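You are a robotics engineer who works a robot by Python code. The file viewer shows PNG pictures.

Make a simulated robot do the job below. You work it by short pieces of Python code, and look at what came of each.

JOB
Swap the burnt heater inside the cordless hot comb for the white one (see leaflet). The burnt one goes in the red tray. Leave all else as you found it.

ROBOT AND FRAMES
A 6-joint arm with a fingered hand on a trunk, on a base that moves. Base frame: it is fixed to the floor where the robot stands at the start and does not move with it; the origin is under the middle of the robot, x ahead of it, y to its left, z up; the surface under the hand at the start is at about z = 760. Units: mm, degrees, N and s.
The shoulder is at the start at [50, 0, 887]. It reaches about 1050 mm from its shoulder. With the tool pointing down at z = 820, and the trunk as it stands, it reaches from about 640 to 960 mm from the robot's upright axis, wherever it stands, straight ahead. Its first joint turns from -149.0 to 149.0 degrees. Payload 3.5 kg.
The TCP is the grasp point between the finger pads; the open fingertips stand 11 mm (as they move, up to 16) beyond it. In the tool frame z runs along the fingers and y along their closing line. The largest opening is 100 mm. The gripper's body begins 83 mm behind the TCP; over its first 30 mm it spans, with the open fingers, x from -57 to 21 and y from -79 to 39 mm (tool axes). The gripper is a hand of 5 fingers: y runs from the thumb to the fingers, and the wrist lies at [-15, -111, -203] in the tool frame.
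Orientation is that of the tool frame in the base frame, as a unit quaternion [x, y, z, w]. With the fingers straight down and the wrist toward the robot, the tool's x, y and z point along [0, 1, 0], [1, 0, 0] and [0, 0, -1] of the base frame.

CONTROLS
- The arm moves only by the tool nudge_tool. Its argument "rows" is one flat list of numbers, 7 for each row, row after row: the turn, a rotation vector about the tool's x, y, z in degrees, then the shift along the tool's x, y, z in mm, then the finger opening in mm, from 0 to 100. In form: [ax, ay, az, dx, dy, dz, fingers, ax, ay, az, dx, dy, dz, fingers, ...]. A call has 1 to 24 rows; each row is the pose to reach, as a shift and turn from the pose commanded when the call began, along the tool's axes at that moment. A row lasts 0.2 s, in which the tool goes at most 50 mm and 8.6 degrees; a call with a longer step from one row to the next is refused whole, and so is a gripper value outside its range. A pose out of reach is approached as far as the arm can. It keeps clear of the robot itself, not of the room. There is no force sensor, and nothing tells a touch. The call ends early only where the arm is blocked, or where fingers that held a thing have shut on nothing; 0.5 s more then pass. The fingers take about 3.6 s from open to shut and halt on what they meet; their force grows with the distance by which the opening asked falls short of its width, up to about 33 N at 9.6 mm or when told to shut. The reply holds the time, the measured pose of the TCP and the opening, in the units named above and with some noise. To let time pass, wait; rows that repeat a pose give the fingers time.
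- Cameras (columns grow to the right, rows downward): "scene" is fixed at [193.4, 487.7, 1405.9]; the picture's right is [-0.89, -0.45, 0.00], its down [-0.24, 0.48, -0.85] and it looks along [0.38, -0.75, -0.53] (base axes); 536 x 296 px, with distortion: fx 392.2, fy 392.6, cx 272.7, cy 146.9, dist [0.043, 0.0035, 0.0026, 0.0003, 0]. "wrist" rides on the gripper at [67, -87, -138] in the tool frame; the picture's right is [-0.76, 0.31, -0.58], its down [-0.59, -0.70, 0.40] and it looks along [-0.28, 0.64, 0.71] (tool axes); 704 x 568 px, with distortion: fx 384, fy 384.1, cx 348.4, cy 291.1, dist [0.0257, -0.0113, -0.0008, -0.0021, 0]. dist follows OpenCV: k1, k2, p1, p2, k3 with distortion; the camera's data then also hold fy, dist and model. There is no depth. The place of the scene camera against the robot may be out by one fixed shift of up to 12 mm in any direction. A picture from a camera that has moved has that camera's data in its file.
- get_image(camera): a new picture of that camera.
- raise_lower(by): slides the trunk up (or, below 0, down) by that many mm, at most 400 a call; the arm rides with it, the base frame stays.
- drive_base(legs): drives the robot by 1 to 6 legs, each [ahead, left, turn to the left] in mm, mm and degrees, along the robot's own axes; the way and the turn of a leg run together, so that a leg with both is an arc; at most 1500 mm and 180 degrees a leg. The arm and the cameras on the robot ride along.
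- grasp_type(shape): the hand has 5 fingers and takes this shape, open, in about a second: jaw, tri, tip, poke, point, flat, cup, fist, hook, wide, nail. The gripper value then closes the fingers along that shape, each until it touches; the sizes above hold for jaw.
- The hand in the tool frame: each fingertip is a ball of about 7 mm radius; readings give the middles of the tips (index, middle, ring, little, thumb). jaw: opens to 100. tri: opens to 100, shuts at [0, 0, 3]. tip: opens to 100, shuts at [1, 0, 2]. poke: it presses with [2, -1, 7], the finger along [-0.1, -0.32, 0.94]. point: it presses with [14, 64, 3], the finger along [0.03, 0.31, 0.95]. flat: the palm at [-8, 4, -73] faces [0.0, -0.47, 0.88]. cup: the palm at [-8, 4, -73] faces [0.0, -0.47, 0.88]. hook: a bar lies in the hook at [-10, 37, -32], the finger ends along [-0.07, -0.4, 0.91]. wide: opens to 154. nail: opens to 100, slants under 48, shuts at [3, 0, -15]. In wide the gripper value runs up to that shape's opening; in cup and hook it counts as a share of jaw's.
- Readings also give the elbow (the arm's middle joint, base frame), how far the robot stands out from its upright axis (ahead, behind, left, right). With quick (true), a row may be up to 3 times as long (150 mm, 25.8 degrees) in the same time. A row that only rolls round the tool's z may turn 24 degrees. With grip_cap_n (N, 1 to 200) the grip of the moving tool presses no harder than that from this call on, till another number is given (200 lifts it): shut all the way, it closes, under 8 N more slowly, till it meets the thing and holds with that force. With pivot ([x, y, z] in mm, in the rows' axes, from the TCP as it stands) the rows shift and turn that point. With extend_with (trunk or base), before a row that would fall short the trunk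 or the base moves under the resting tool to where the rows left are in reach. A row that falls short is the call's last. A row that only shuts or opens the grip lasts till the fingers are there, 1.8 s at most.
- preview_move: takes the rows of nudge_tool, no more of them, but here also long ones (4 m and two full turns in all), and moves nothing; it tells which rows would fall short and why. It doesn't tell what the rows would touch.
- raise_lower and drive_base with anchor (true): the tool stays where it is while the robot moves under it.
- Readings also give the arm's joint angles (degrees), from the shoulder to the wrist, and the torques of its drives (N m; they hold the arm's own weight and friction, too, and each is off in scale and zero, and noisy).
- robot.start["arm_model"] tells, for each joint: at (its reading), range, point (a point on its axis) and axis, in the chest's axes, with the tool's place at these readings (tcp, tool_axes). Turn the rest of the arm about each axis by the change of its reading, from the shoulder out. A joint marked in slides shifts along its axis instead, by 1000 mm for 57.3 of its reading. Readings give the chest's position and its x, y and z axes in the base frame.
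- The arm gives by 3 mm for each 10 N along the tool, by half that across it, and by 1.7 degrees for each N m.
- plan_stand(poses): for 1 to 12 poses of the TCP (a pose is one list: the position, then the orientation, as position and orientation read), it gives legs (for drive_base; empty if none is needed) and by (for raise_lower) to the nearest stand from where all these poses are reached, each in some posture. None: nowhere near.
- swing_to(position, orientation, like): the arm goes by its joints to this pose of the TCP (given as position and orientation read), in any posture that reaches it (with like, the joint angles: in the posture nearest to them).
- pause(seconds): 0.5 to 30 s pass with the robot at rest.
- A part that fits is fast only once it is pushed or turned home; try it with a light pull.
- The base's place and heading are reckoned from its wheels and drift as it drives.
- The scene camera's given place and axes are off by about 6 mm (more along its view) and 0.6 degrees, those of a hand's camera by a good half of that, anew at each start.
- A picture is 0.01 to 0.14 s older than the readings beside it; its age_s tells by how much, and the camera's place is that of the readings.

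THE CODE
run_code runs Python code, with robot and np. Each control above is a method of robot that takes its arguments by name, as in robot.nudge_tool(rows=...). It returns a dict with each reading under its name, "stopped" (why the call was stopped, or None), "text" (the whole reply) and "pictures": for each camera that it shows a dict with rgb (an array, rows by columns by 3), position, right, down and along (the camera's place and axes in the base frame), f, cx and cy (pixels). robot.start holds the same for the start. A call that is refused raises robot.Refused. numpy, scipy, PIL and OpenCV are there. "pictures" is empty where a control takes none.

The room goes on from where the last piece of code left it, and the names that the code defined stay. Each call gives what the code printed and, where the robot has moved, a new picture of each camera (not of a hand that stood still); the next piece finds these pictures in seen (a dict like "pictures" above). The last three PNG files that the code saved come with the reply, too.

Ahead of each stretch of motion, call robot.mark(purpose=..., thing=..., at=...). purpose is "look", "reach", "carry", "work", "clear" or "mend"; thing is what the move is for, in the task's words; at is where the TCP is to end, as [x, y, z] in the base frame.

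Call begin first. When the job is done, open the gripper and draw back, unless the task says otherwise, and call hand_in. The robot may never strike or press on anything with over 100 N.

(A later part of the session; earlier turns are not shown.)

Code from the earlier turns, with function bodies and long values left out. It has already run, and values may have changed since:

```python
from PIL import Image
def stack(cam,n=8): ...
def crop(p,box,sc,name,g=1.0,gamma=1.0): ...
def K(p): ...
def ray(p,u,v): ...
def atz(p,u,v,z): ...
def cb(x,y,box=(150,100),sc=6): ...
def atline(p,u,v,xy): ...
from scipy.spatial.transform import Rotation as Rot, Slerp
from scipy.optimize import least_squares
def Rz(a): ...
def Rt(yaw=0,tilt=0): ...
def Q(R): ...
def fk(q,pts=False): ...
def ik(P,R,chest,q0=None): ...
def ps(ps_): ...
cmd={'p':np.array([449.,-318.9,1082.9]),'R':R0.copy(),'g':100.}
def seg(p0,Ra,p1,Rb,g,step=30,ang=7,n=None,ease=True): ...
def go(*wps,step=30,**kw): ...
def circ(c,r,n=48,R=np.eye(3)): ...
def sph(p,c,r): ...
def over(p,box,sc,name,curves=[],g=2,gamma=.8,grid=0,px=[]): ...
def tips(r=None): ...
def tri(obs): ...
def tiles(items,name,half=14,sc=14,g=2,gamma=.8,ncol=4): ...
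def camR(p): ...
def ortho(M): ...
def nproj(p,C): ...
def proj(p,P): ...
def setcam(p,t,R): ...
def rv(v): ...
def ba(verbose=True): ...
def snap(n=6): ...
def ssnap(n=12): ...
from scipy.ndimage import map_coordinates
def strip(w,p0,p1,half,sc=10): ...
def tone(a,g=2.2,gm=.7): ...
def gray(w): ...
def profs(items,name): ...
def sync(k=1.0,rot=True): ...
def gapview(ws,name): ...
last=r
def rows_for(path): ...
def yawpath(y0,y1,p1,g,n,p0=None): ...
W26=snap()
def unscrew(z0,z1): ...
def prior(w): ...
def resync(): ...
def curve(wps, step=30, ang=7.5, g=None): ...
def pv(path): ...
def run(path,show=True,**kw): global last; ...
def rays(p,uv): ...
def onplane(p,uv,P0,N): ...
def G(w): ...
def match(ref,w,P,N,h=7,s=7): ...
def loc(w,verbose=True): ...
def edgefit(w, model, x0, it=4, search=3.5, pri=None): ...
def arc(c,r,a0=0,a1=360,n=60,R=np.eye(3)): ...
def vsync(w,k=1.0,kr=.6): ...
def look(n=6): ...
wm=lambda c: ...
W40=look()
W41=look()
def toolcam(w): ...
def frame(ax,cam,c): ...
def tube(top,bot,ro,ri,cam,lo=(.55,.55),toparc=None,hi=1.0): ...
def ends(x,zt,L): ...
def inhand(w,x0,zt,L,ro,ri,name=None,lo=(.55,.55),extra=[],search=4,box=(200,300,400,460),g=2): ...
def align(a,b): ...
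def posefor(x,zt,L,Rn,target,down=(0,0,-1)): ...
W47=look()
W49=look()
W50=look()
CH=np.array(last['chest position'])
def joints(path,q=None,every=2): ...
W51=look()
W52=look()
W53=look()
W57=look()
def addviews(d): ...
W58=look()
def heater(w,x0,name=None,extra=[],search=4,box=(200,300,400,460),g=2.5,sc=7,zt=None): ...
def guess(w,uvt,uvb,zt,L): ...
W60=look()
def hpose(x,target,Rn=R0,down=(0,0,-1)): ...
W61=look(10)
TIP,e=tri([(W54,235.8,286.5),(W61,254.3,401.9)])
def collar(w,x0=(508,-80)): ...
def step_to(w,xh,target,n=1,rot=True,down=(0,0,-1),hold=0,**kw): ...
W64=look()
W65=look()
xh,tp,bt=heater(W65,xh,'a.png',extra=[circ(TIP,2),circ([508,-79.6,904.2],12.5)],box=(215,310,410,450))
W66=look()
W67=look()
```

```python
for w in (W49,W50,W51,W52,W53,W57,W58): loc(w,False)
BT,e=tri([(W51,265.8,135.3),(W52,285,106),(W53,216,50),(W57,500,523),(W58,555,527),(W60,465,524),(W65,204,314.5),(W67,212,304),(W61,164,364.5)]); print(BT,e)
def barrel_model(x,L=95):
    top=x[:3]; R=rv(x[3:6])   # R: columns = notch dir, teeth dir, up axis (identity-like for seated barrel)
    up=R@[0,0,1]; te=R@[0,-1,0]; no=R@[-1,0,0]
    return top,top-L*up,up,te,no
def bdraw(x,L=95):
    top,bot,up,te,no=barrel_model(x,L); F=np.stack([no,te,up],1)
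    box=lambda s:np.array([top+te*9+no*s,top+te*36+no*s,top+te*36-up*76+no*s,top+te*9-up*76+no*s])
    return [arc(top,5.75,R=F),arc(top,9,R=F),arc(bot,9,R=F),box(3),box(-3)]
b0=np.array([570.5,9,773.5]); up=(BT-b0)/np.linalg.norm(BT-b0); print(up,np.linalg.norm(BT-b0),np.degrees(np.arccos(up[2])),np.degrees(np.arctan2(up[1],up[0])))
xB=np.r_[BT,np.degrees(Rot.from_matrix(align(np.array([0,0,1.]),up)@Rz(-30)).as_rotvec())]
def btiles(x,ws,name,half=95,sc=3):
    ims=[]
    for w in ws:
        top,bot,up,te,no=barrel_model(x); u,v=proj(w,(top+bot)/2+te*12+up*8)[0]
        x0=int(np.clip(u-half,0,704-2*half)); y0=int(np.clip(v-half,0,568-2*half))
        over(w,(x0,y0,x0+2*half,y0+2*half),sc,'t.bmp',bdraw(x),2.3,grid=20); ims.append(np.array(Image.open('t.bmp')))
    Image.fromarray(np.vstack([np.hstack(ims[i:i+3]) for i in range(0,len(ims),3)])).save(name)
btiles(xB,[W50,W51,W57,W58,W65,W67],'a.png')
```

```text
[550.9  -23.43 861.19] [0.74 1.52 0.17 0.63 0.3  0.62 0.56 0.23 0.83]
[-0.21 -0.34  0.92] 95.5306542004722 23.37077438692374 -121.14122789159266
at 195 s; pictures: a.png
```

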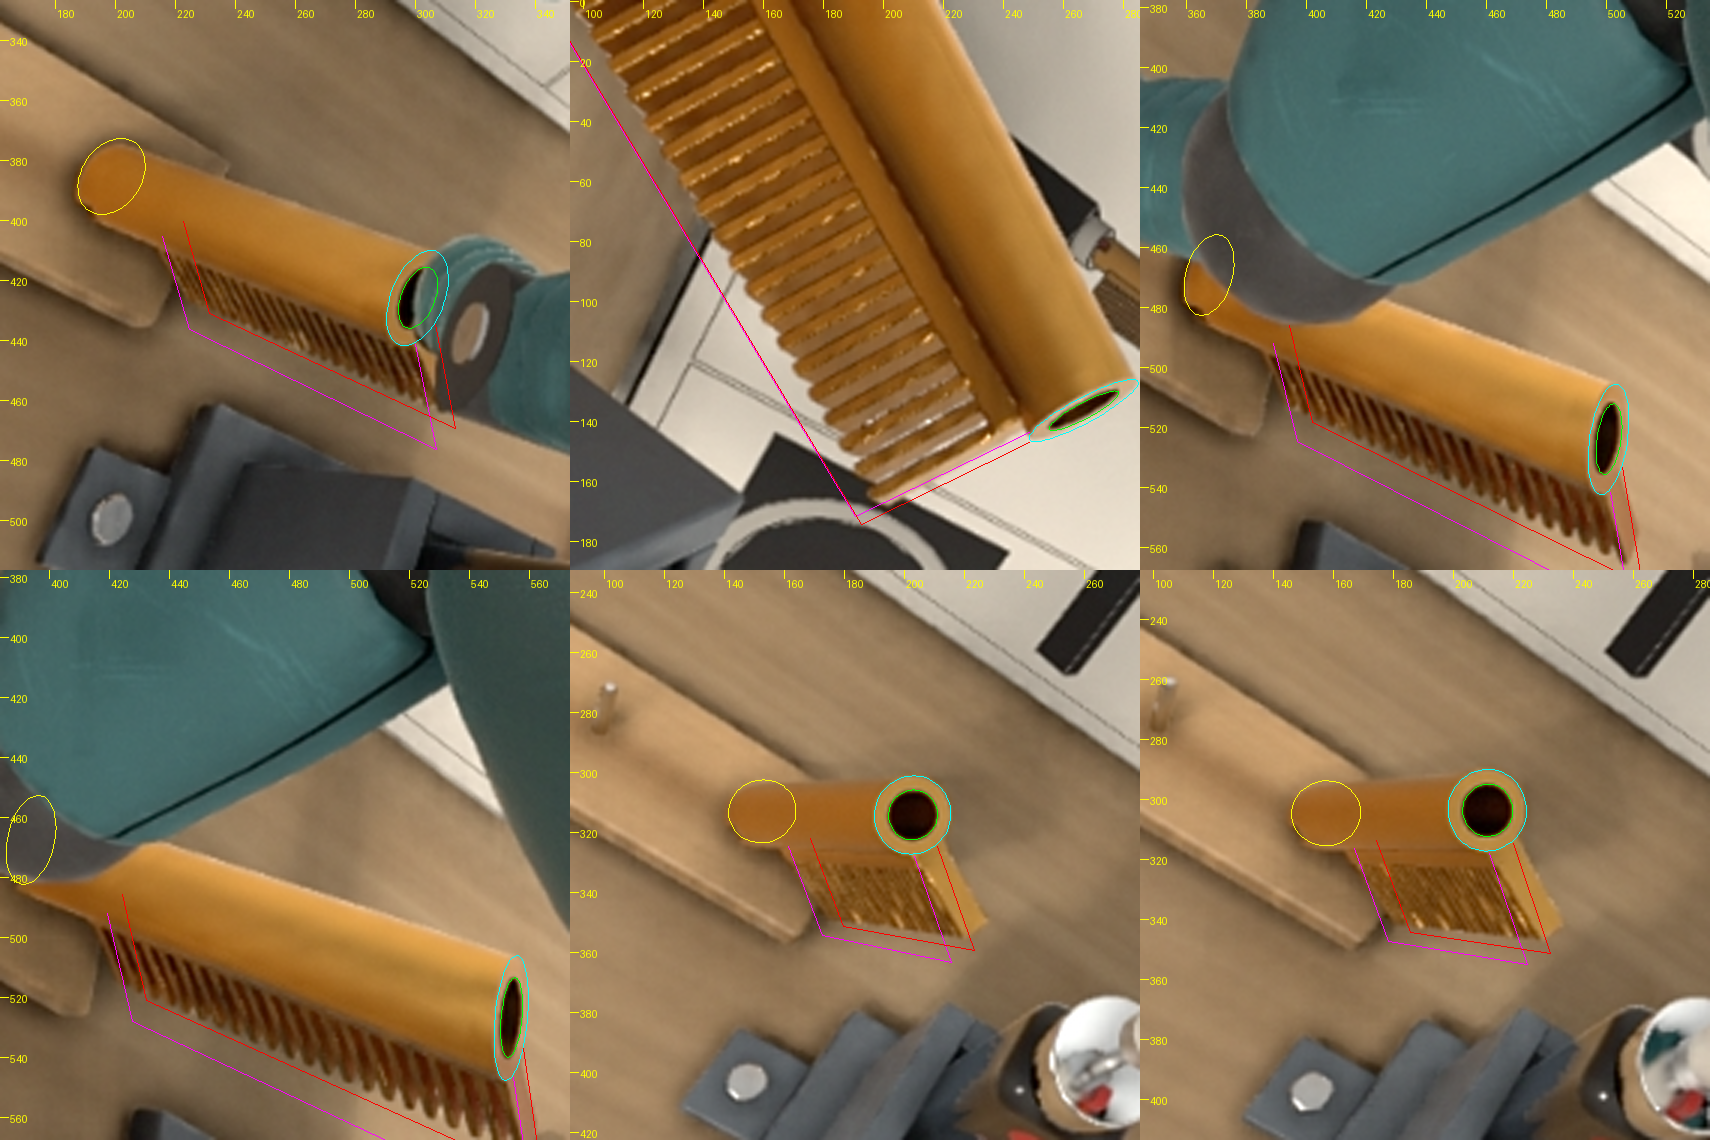

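```python
def bdraw(x,L=95):
    top,bot,up,te,no=barrel_model(x,L); F=np.stack([no,te,up],1)
    box=lambda s:np.array([top+te*9+no*s,top+te*33+no*s,top+te*33-up*76+no*s,top+te*9-up*76+no*s])
    nt=np.array([bot+no*8.6+te*2.7,bot+no*8.6+te*2.7+up*5,bot+no*8.6-te*2.7+up*5,bot+no*8.6-te*2.7])
    return [arc(top,5.75,R=F),arc(top,9,R=F),arc(bot,9,R=F),box(3),box(-3),nt]
xB=np.r_[BT,np.degrees(Rot.from_matrix(align(np.array([0,0,1.]),up)@Rz(-19.5)).as_rotvec())]
btiles(xB,[W50,W51,W67],'a.png',half=70,sc=4)
for w in (W26,W40,W41): loc(w,False)
btiles(np.array([508.0,-80.7,999.3,0,0,0]),[W26,W40,W41],'b.png',half=70,sc=4)
def boxpts(lo,hi,n=9): return np.stack(np.meshgrid(*[np.linspace(a,b,n) for a,b in zip(lo,hi)]),-1).reshape(-1,3)
HP=np.vstack([boxpts([-58,-35,-83],[24,45,-30]),boxpts([-57,-79,-113],[21,39,-83]),boxpts([-18,-45,-30],[18,45,11])])
HS=[(np.array([-15,-40,-110])+t*np.array([0,-71,-93]),45+20*t) for t in np.linspace(0,1,8)]
def clear(p,R):
    def d(P):
        h=np.linalg.norm(P[:,:2]-[508.3,-79.6],axis=1)
        return np.minimum(np.hypot(np.maximum(h-5.4,0),np.maximum(P[:,2]-1013,0)),np.hypot(np.maximum(h-20,0),np.maximum(P[:,2]-904,0)))
    return round(d(p+HP@R.T).min(),1),round(min(d((p+R@c)[None])[0]-r for c,r in HS),1)
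RB=rv(xB[3:]); gp=BT-16*up
for psi in (0,10,20):
    for phi in (15,20,25,30,35):
        R=RB@Rt(psi,-phi); print(psi,phi,clear(gp-3*R[:,2],R))
```

```text
0 15 (np.float64(0.0), np.float64(0.7))
0 20 (np.float64(0.0), np.float64(9.2))
0 25 (np.float64(0.0), np.float64(18.2))
0 30 (np.float64(0.5), np.float64(27.4))
0 35 (np.float64(4.1), np.float64(36.7))
10 15 (np.float64(0.0), np.float64(-3.7))
10 20 (np.float64(0.0), np.float64(5.1))
10 25 (np.float64(0.0), np.float64(14.3))
10 30 (np.float64(0.0), np.float64(23.7))
10 35 (np.float64(0.4), np.float64(33.2))
20 15 (np.float64(0.0), np.float64(-8.5))
20 20 (np.float64(0.0), np.float64(0.6))
20 25 (np.float64(0.0), np.float64(10.0))
20 30 (np.float64(0.0), np.float64(19.5))
20 35 (np.float64(0.0), np.float64(29.1))
at 195 s; pictures: a.png, b.png
```

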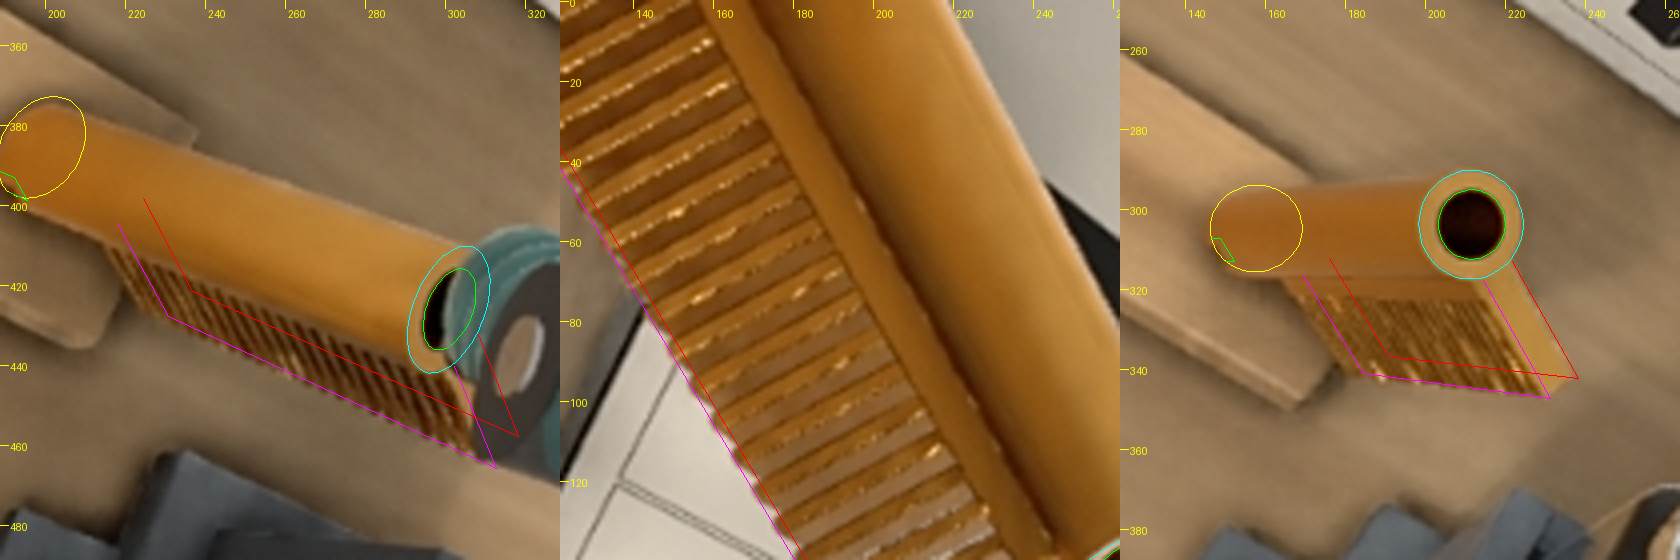

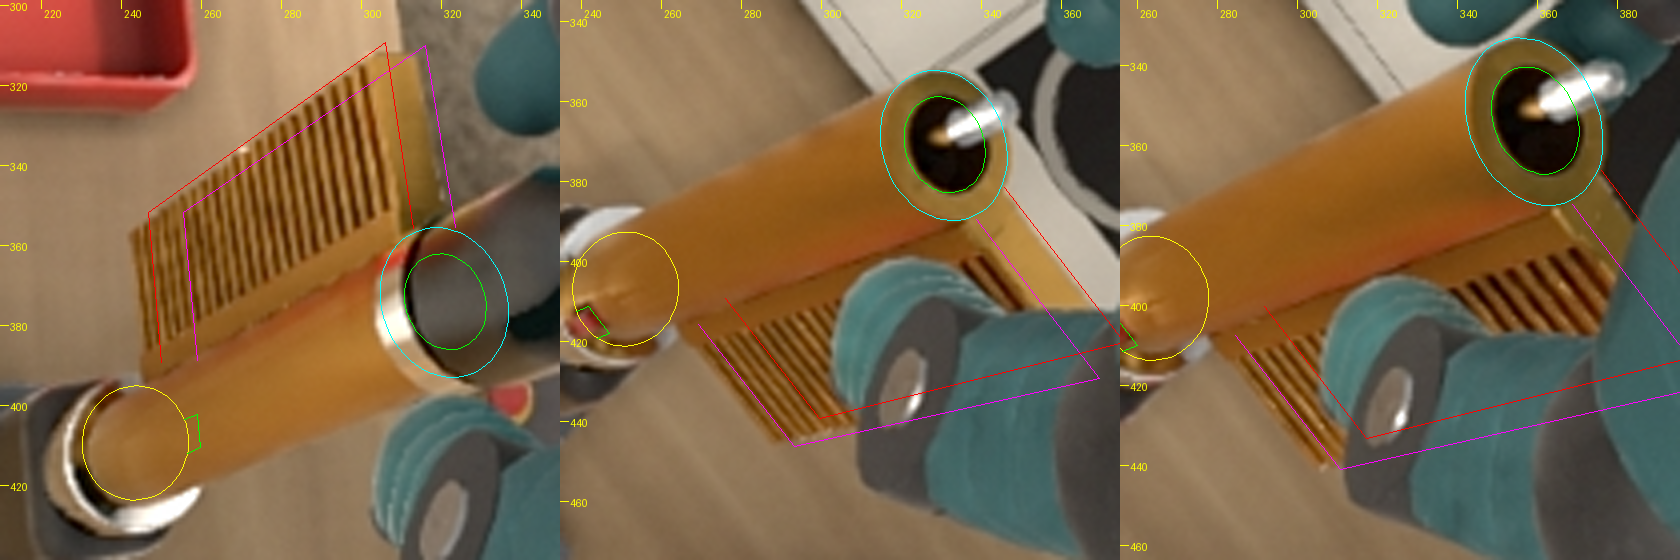

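```python
def bdraw(x,L=95):
    top,bot,up,te,no=barrel_model(x,L); F=np.stack([no,te,up],1)
    box=lambda s:np.array([top+te*9+no*s,top+te*32.5+no*s,top+te*32.5-up*81+no*s,top+te*9-up*81+no*s])
    nt=np.array([bot+no*8.6+te*2.7,bot+no*8.6+te*2.7+up*5,bot+no*8.6-te*2.7+up*5,bot+no*8.6-te*2.7])
    return [arc(top,5.75,R=F),arc(top,9,R=F),arc(bot,9,R=F),box(3),box(-3),nt]
print(last['fingertips'])
HPc=HP.copy()
HPr=np.vstack([boxpts([-45,-25,-83],[24,0,-31]),boxpts([-54,0,-83],[24,45,-33]),boxpts([-58,-79,-113],[21,39,-80]),boxpts([-18,-45,-30],[18,45,11])])
for dep in (20,26):
  for psi in (8,15):
    for phi in (28,32,36,40):
        R=RB@Rt(psi,-phi); p=BT-dep*up-3*R[:,2]; HP=HPc; a=clear(p,R); HP=HPr; print(dep,psi,phi,float(a[0]),[float(v) for v in clear(p,R)])
RG=RB@Rt(10,-36); PG=BT-24*up-3*RG[:,2]
for p,R in [(PG,RG),(np.array([508,-80,1100]),Rt(10,-40)),(np.array([508,-80,975]),Rt(10,-40))]: print(ik(p,R,CH,last['joint angles']).round(1))
print(PG,RG)
```

```text
[[9.0, 21.4, 4.3], [-7.5, 21.4, 4.2], [-24.0, -17.3, -41.0], [-32.1, -15.9, -50.3], [-0.6, -22.0, 3.6]]
20 8 28 0.0 [10.6, 22.0]
20 8 32 0.4 [13.3, 29.5]
20 8 36 3.4 [16.3, 36.6]
20 8 40 6.8 [19.4, 42.4]
20 15 28 0.0 [8.3, 19.0]
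20 15 32 0.0 [10.9, 26.7]
20 15 36 0.5 [13.7, 32.7]
20 15 40 3.9 [16.8, 38.5]
26 8 28 0.0 [12.9, 23.0]
26 8 32 2.7 [15.6, 29.2]
26 8 36 5.7 [18.6, 35.4]
26 8 40 9.0 [21.7, 41.5]
26 15 28 0.0 [10.6, 19.0]
26 15 32 0.0 [13.2, 25.2]
26 15 36 2.5 [16.1, 31.4]
26 15 40 5.9 [19.1, 37.6]
[ -4.4  72.8   0.    8.3 -39.3 -36.6  36.2]
[ -1.8  95.9   0.    4.1 -32.  -52.9 -12.6]
[ -1.8  82.9   0.    4.2 -38.9 -42.2  -2.4]
[555.55 -14.49 842.04] [[ 0.22  0.97  0.09]
 [ 0.94 -0.19 -0.27]
 [-0.24  0.15 -0.96]]
at 195 s; pictures: none, as the robot has not moved
```

```python
vsync(W67,.9,.8)
top,bot,up,te,no=barrel_model(xB)
RG=RB@Rt(10,-37); PG=BT-24*up-3*RG[:,2]-.7*RG[:,0]
pre=PG-22*te+22*up
robot.mark(purpose='reach',thing='comb barrel',at=[float(v) for v in PG])
path=seg(cmd['p'],cmd['R'],[507.5,-80,1005],cmd['R'],32,n=2,ease=False)
sv=dict(cmd); cmd['p']=path[-1][0]
path+=curve([([512,-45,1010],Rt(-3,-6)),([550,15,970],RG),(pre+[0,8,35],RG),(pre,RG)],step=26,g=32); cmd.update(sv)
print([float(clear(p,R)[0]) for p,R,g in path],pv(path))
run(path)
W68=look(); S68=ssnap()
over(W68,(150,270,450,520),5,'a.png',bdraw(xB),grid=20,g=2.5)
```

```text
[0.0, 0.0, 0.3, 22.5, 34.9, 47.1, 54.4, 53.9, 51.1, 44.5, 29.3] every row is in reach
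t 197.2 cmd [557.32  -3.34 870.95] meas [555.2, -2.6, 869.6] rot err [-0.44  0.07 -0.03] w 30.7
 tips [[8.7, 22.8, 4.8], [-7.5, 22.7, 3.9], [-1.6, -23.1, 3.2]] tq [0.14, 14.59, -1.07, -5.74, -0.28, 0.82, 0.48]
loc [556.37  -3.61 870.31] -cmd [-0.95 -0.28 -0.64] rot [-0.4  -0.01 -0.05] n 28 rms 0.14 sd [0.13 0.15 0.2 ]
at 197 s; pictures: scene, wrist, a.png
```

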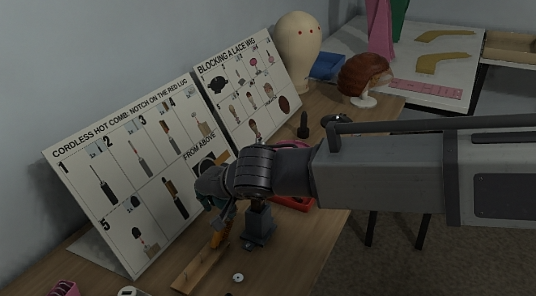

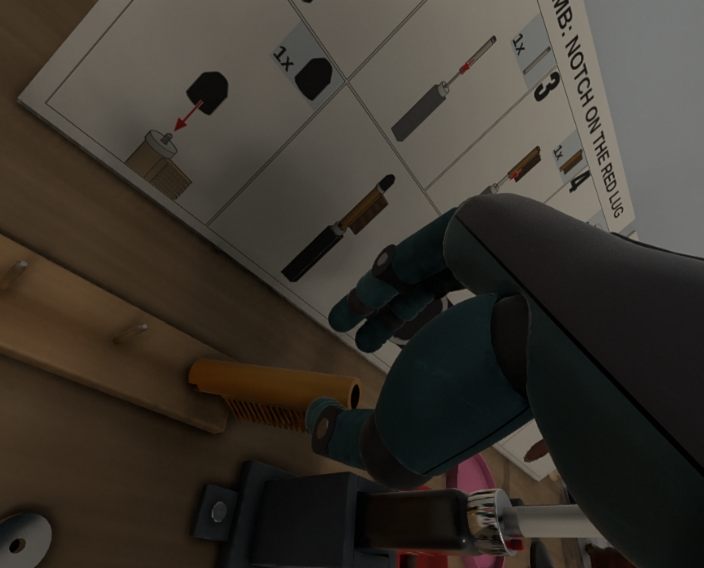

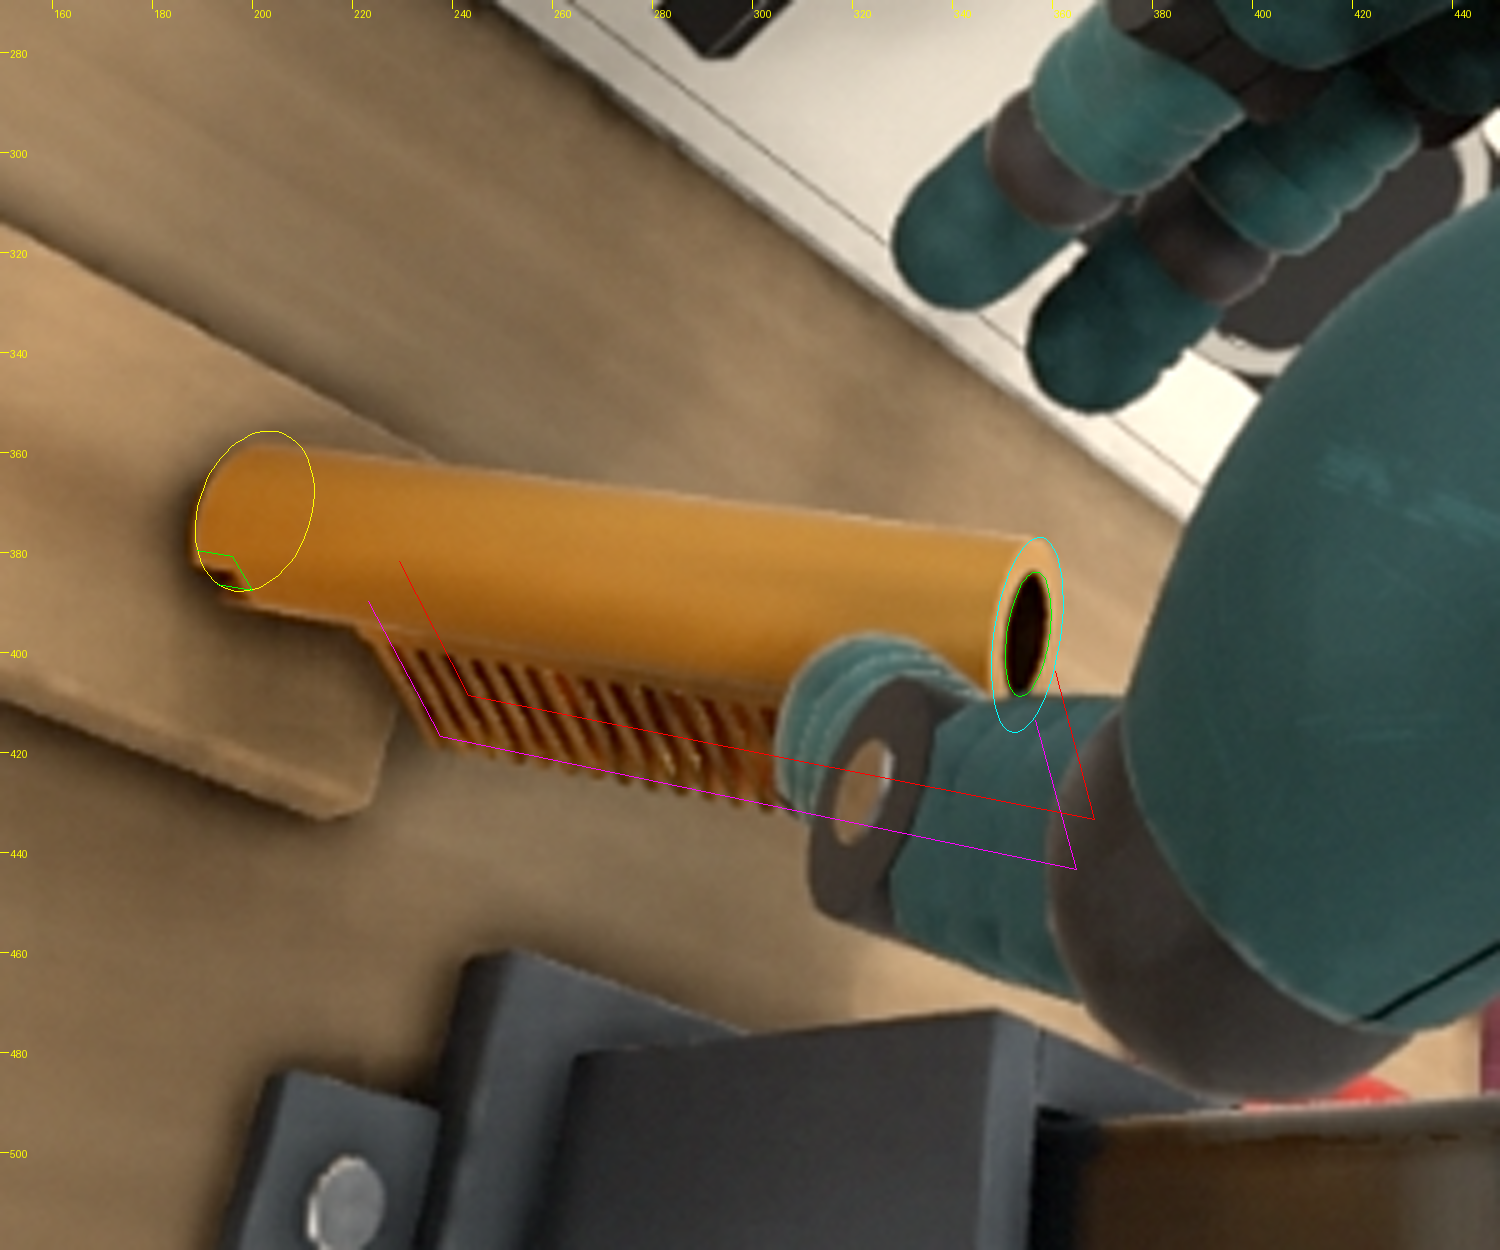

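```python
def multifit(ws,model,x0,it=5,search=3,pri=None):
    x=np.array(x0,float); x0=x.copy()
    for k in range(it):
        D=[]
        for w in ws:
            E=[];Nn=[];Wt=[]
            for c in model(x,w):
                uv=proj(w,c); t=np.gradient(uv,axis=0); t/=np.linalg.norm(t,axis=1)[:,None]; n=np.c_[-t[:,1],t[:,0]]
                sr=search if k<2 else min(search,1.5); s=np.arange(-sr,sr+.01,.1); Pq=uv[:,None]+s[None,:,None]*n[:,None]
                V=np.stack([map_coordinates(w['rgb'][...,ch],[Pq[...,1],Pq[...,0]],order=3,mode='nearest') for ch in range(3)],-1)
                g=np.linalg.norm(np.gradient(V,axis=1),axis=2)*10; j=g.argmax(1)
                vis=w['vis'](uv) if 'vis' in w else 1
                E.append(uv+s[j][:,None]*n);Nn.append(n);Wt.append(vis*np.clip(g.max(1)/10,0,1)*((j>0)&(j<len(s)-1)))
            D.append((np.vstack(E),np.vstack(Nn),np.concatenate(Wt)))
        def f(x):
            r=[Wt*np.sum((proj(w,np.vstack(model(x,w)))-E)*Nn,1) for w,(E,Nn,Wt) in zip(ws,D)]
            return np.concatenate(r+([] if pri is None else [pri(x)]))
        s=least_squares(f,x,loss='cauchy',f_scale=.3); x=s.x
    return x,np.median(abs(s.fun[s.fun!=0]))
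def bedges(x,w,L=95,ro=9,ri=5.7):
    top,bot,up,te,no=barrel_model(x,L)
    return tube(top,bot,ro,ri,w['position'],lo=(.05,.9),hi=.99)
def rel(x,d): return np.r_[x[:3]+d[:3],np.degrees(Rot.from_matrix(rv(x[3:6])@rv([d[3],d[4],0])).as_rotvec())]
d,e=multifit([W68,W50,W67,W65,W49],lambda d,w:bedges(rel(xB,d),w,d[5],d[6],d[7]),[0,0,0,0,0,95,9,5.7]); print(d,e)
xB=rel(xB,d); BL=d[5]; top,bot,up,te,no=barrel_model(xB,BL); RB=rv(xB[3:]); BT=top; print(top,bot)
over(W68,(150,270,450,520),5,'a.png',bdraw(xB,BL),grid=20,g=2.5)
q=toolcam(W47); cs=[]
for dep in (12,16,20):
    RG=RB@Rt(10,-40); PG=BT-dep*up-3*RG[:,2]-.7*RG[:,0]; print(dep,clear(PG,RG))
    cs.append((bdraw(xB,BL)[1]-PG)@RG)
over(q,(280,300,420,420),8,'b.png',cs,g=2.5)
```

```text
[-0.02  0.2  -0.22 -0.28  0.81 94.01  9.03  5.78] 0.11127601471955179
[550.89 -23.24 860.97] [568.79   8.74 774.4 ]
12 (np.float64(15.1), np.float64(40.6))
16 (np.float64(16.6), np.float64(41.9))
20 (np.float64(18.1), np.float64(41.0))
at 197 s; pictures: a.png, b.png
```

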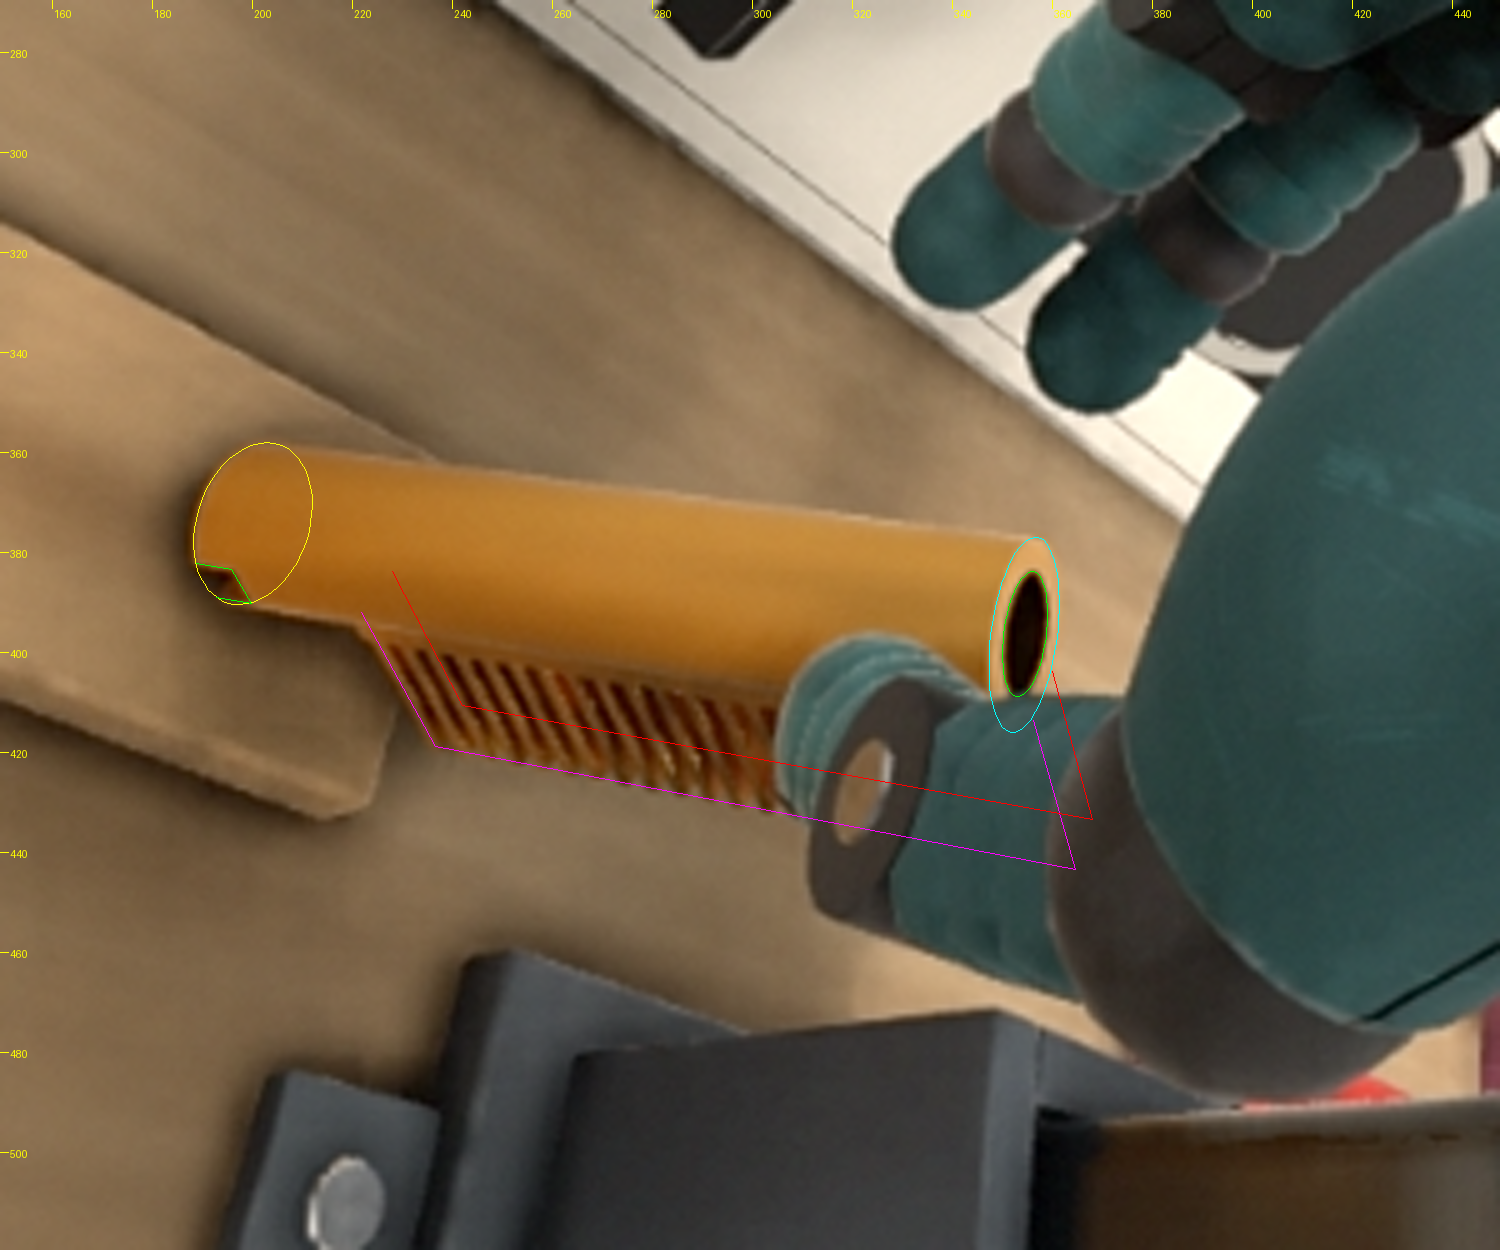

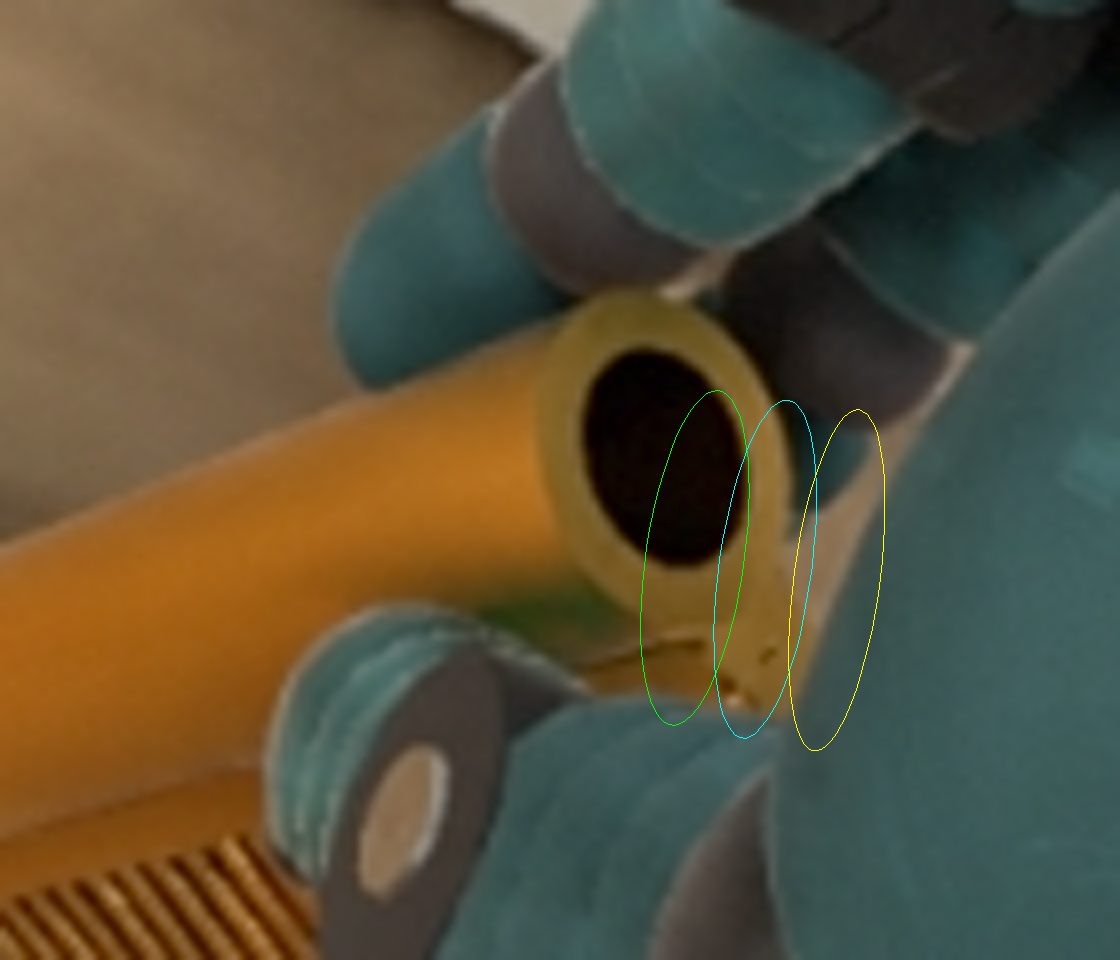

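```python
import inspect
W69=look(); print(W69['tool'][0]-cmd['p'])
RG=RB@Rt(10,-40); PG=BT-16*up-3*RG[:,2]-.7*RG[:,0]
print(PG, clear(PG,RG), np.degrees(Rot.from_matrix(RG@cmd['R'].T).as_rotvec()))
over(W69,(0,0,704,568),2,'a.png',bdraw(xB,94),g=1.5)
over(W69,(280,280,480,480),5,'b.png',bdraw(xB,94),g=2,grid=20)
print(last['fingertips'])
```

```text
loc [556.37  -3.61 870.31] -cmd [-0.95 -0.28 -0.64] rot [-0.4  -0.01 -0.05] n 28 rms 0.14 sd [0.13 0.15 0.2 ]
[-0.95 -0.28 -0.64]
[553.59 -17.44 849.28] (np.float64(16.6), np.float64(41.9)) [-2.94  1.37 -0.13]
[[8.7, 22.8, 4.8], [-7.5, 22.7, 3.9], [-24.0, -17.3, -41.0], [-33.4, -16.2, -49.5], [-1.6, -23.1, 3.2]]
at 197 s; pictures: a.png, b.png
```

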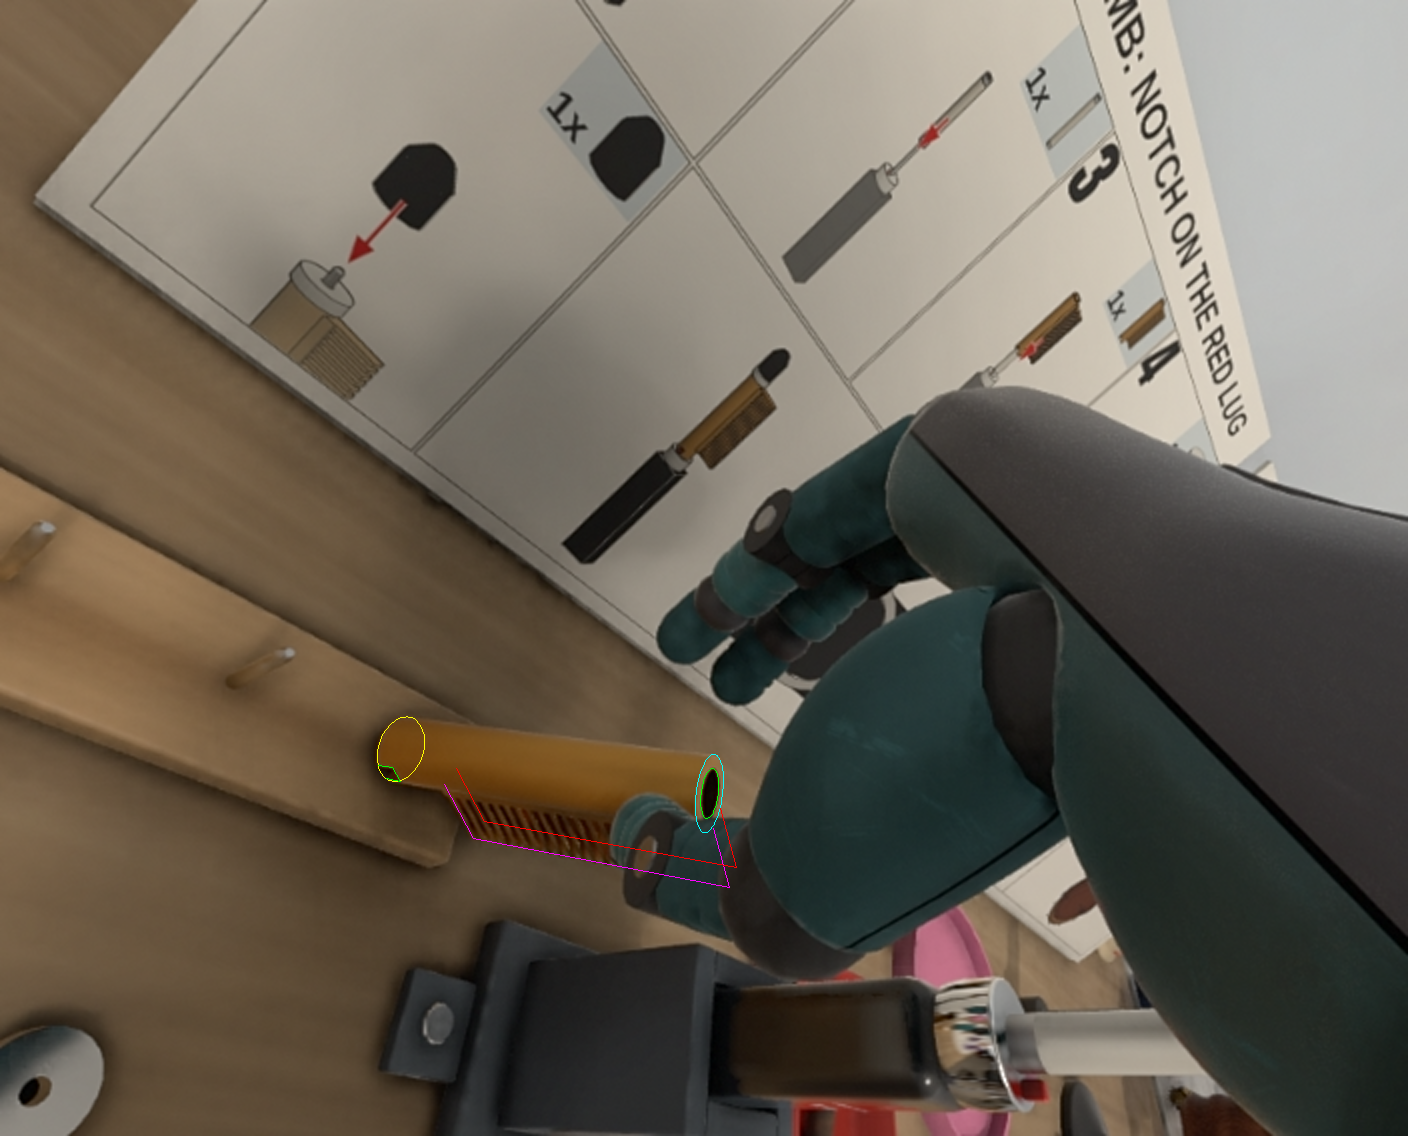

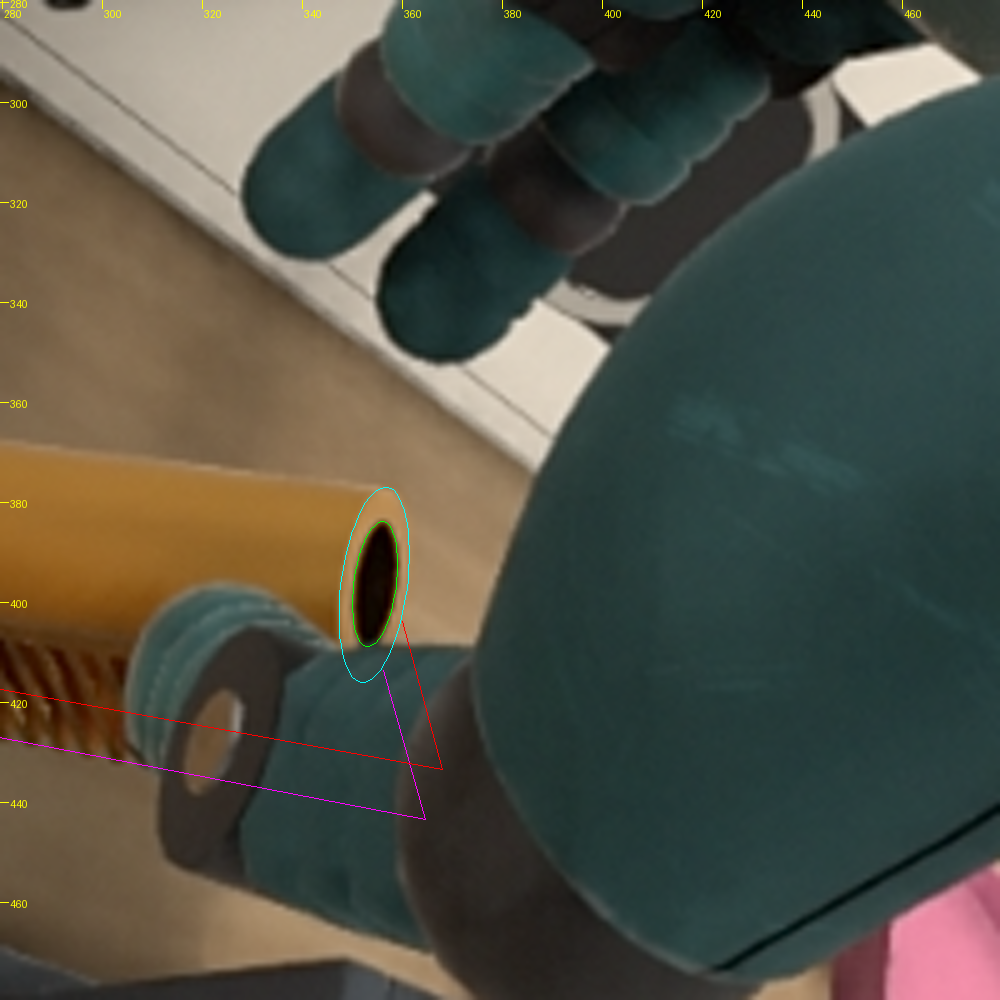

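```python
vsync(W69,.8,.6)
robot.mark(purpose='reach',thing='comb barrel',at=[float(v) for v in PG])
go(dict(p=PG,R=RG,n=4))
W70=look(); print(W70['tool'][0]-PG)
p,R=W70['tool']
T=[p+R@np.array(last['fingertips'][i]) for i in (0,1,4)]
print([ (RB.T@(t-BT)).round(1) for t in T])
over(W70,(200,260,460,460),5,'b.png',bdraw(xB,94),g=2,grid=20)
```

```text
t 198.5 cmd [553.59 -17.44 849.28] meas [554.7, -17.1, 849.9] rot err [ 0.32 -0.09  0.04] w 30.7
 tips [[8.7, 22.8, 4.8], [-7.5, 22.7, 3.9], [-1.6, -23.1, 3.2]] tq [-0.53, 15.37, -1.01, -6.62, -0.25, 0.6, 0.43]
loc [554.53 -17.29 849.9 ] -cmd [0.95 0.15 0.62] rot [ 0.34 -0.07  0.07] n 25 rms 0.17 sd [0.14 0.16 0.2 ]
[0.95 0.15 0.62]
[array([ 22.5,   9.6, -22.2]), array([ 24.4,  -2.2, -11.1]), array([-21.5,  -5.2, -14.4])]
at 198 s; pictures: scene, wrist, b.png
```

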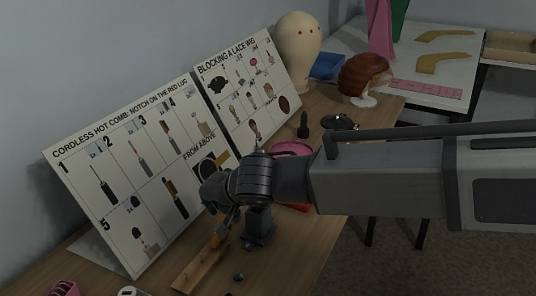

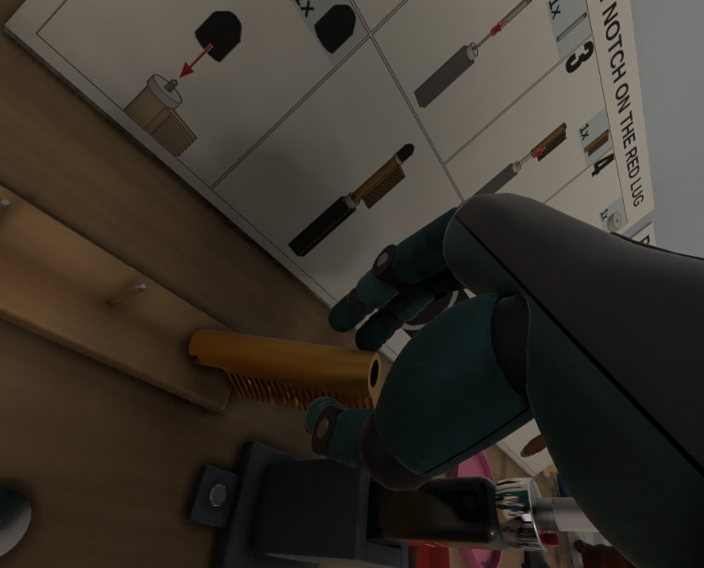

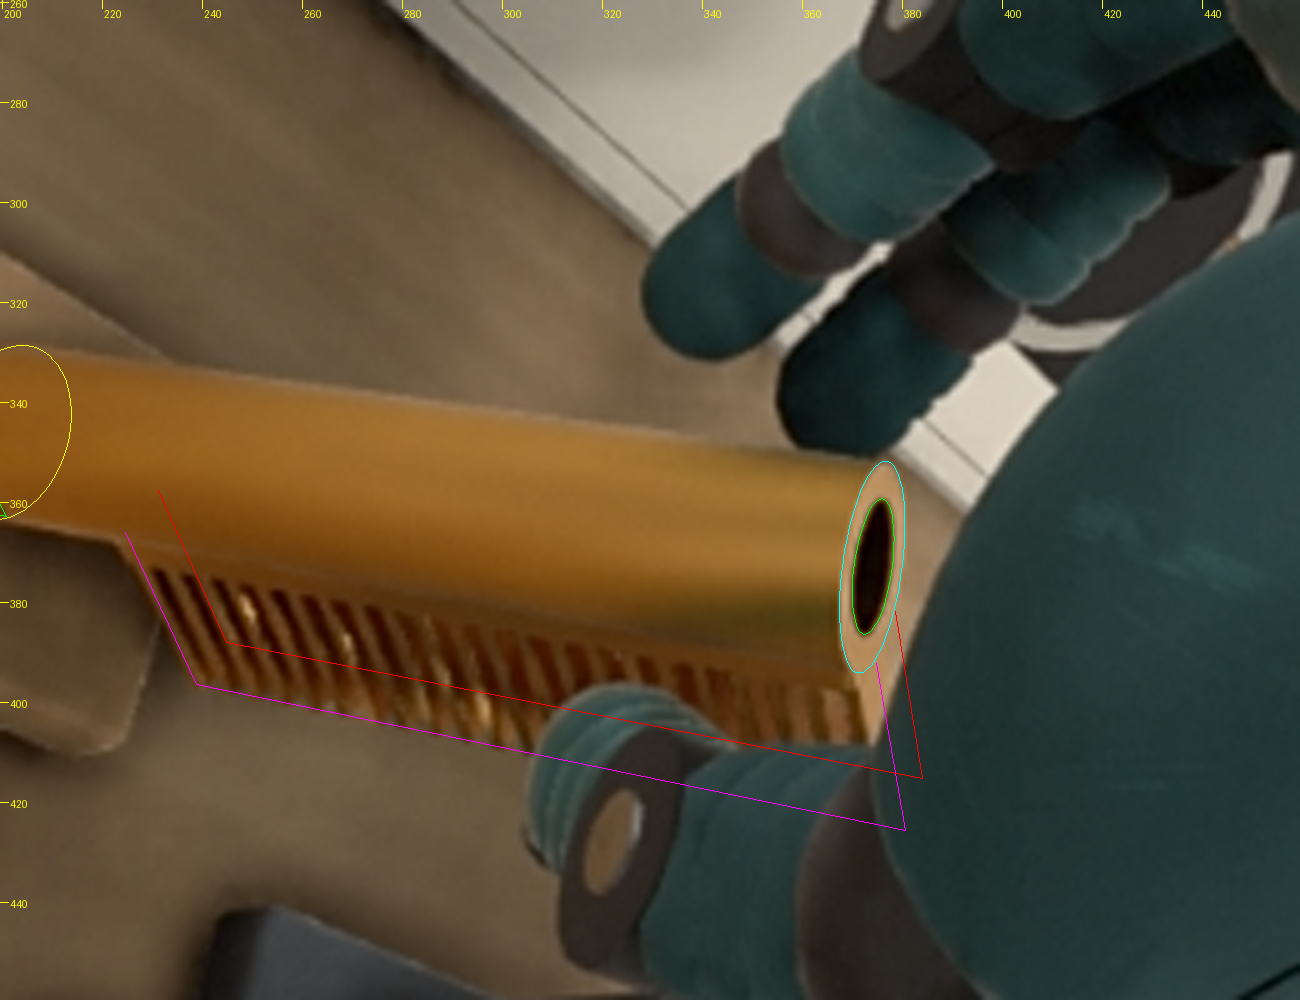

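```python
go(dict(d=[-.6,-.1,-.2],g=20,n=1),dict(g=0,n=2),grip_cap_n=18)
W71=look(); print(W71['tool'][0]-PG)
p,R=W71['tool']
T=[p+R@np.array(last['fingertips'][i]) for i in (0,1,4)]
print([ (RB.T@(t-BT)).round(1) for t in T])
over(W71,(170,280,410,440),6,'b.png',bdraw(xB,94),g=2,grid=20)
```

```text
t 200.8 cmd [552.99 -17.54 849.08] meas [554.2, -17.3, 849.4] rot err [ 0.32 -0.09  0.04] w 16.1
 tips [[8.3, 11.8, 3.1], [-9.5, 11.9, 3.5], [-0.4, -14.3, 2.0]] tq [0.67, 14.89, -1.02, -6.81, -0.38, 0.47, 0.4]
loc [553.89 -17.53 849.52] -cmd [0.9  0.01 0.44] rot [ 0.38 -0.06  0.07] n 25 rms 0.18 sd [0.14 0.17 0.2 ]
[ 0.3  -0.09  0.24]
[array([ 10.9,   7.9, -20.7]), array([13.5, -5.9, -9.7]), array([-13.7,  -2.6, -14.3])]
at 201 s; pictures: scene, wrist, b.png
```

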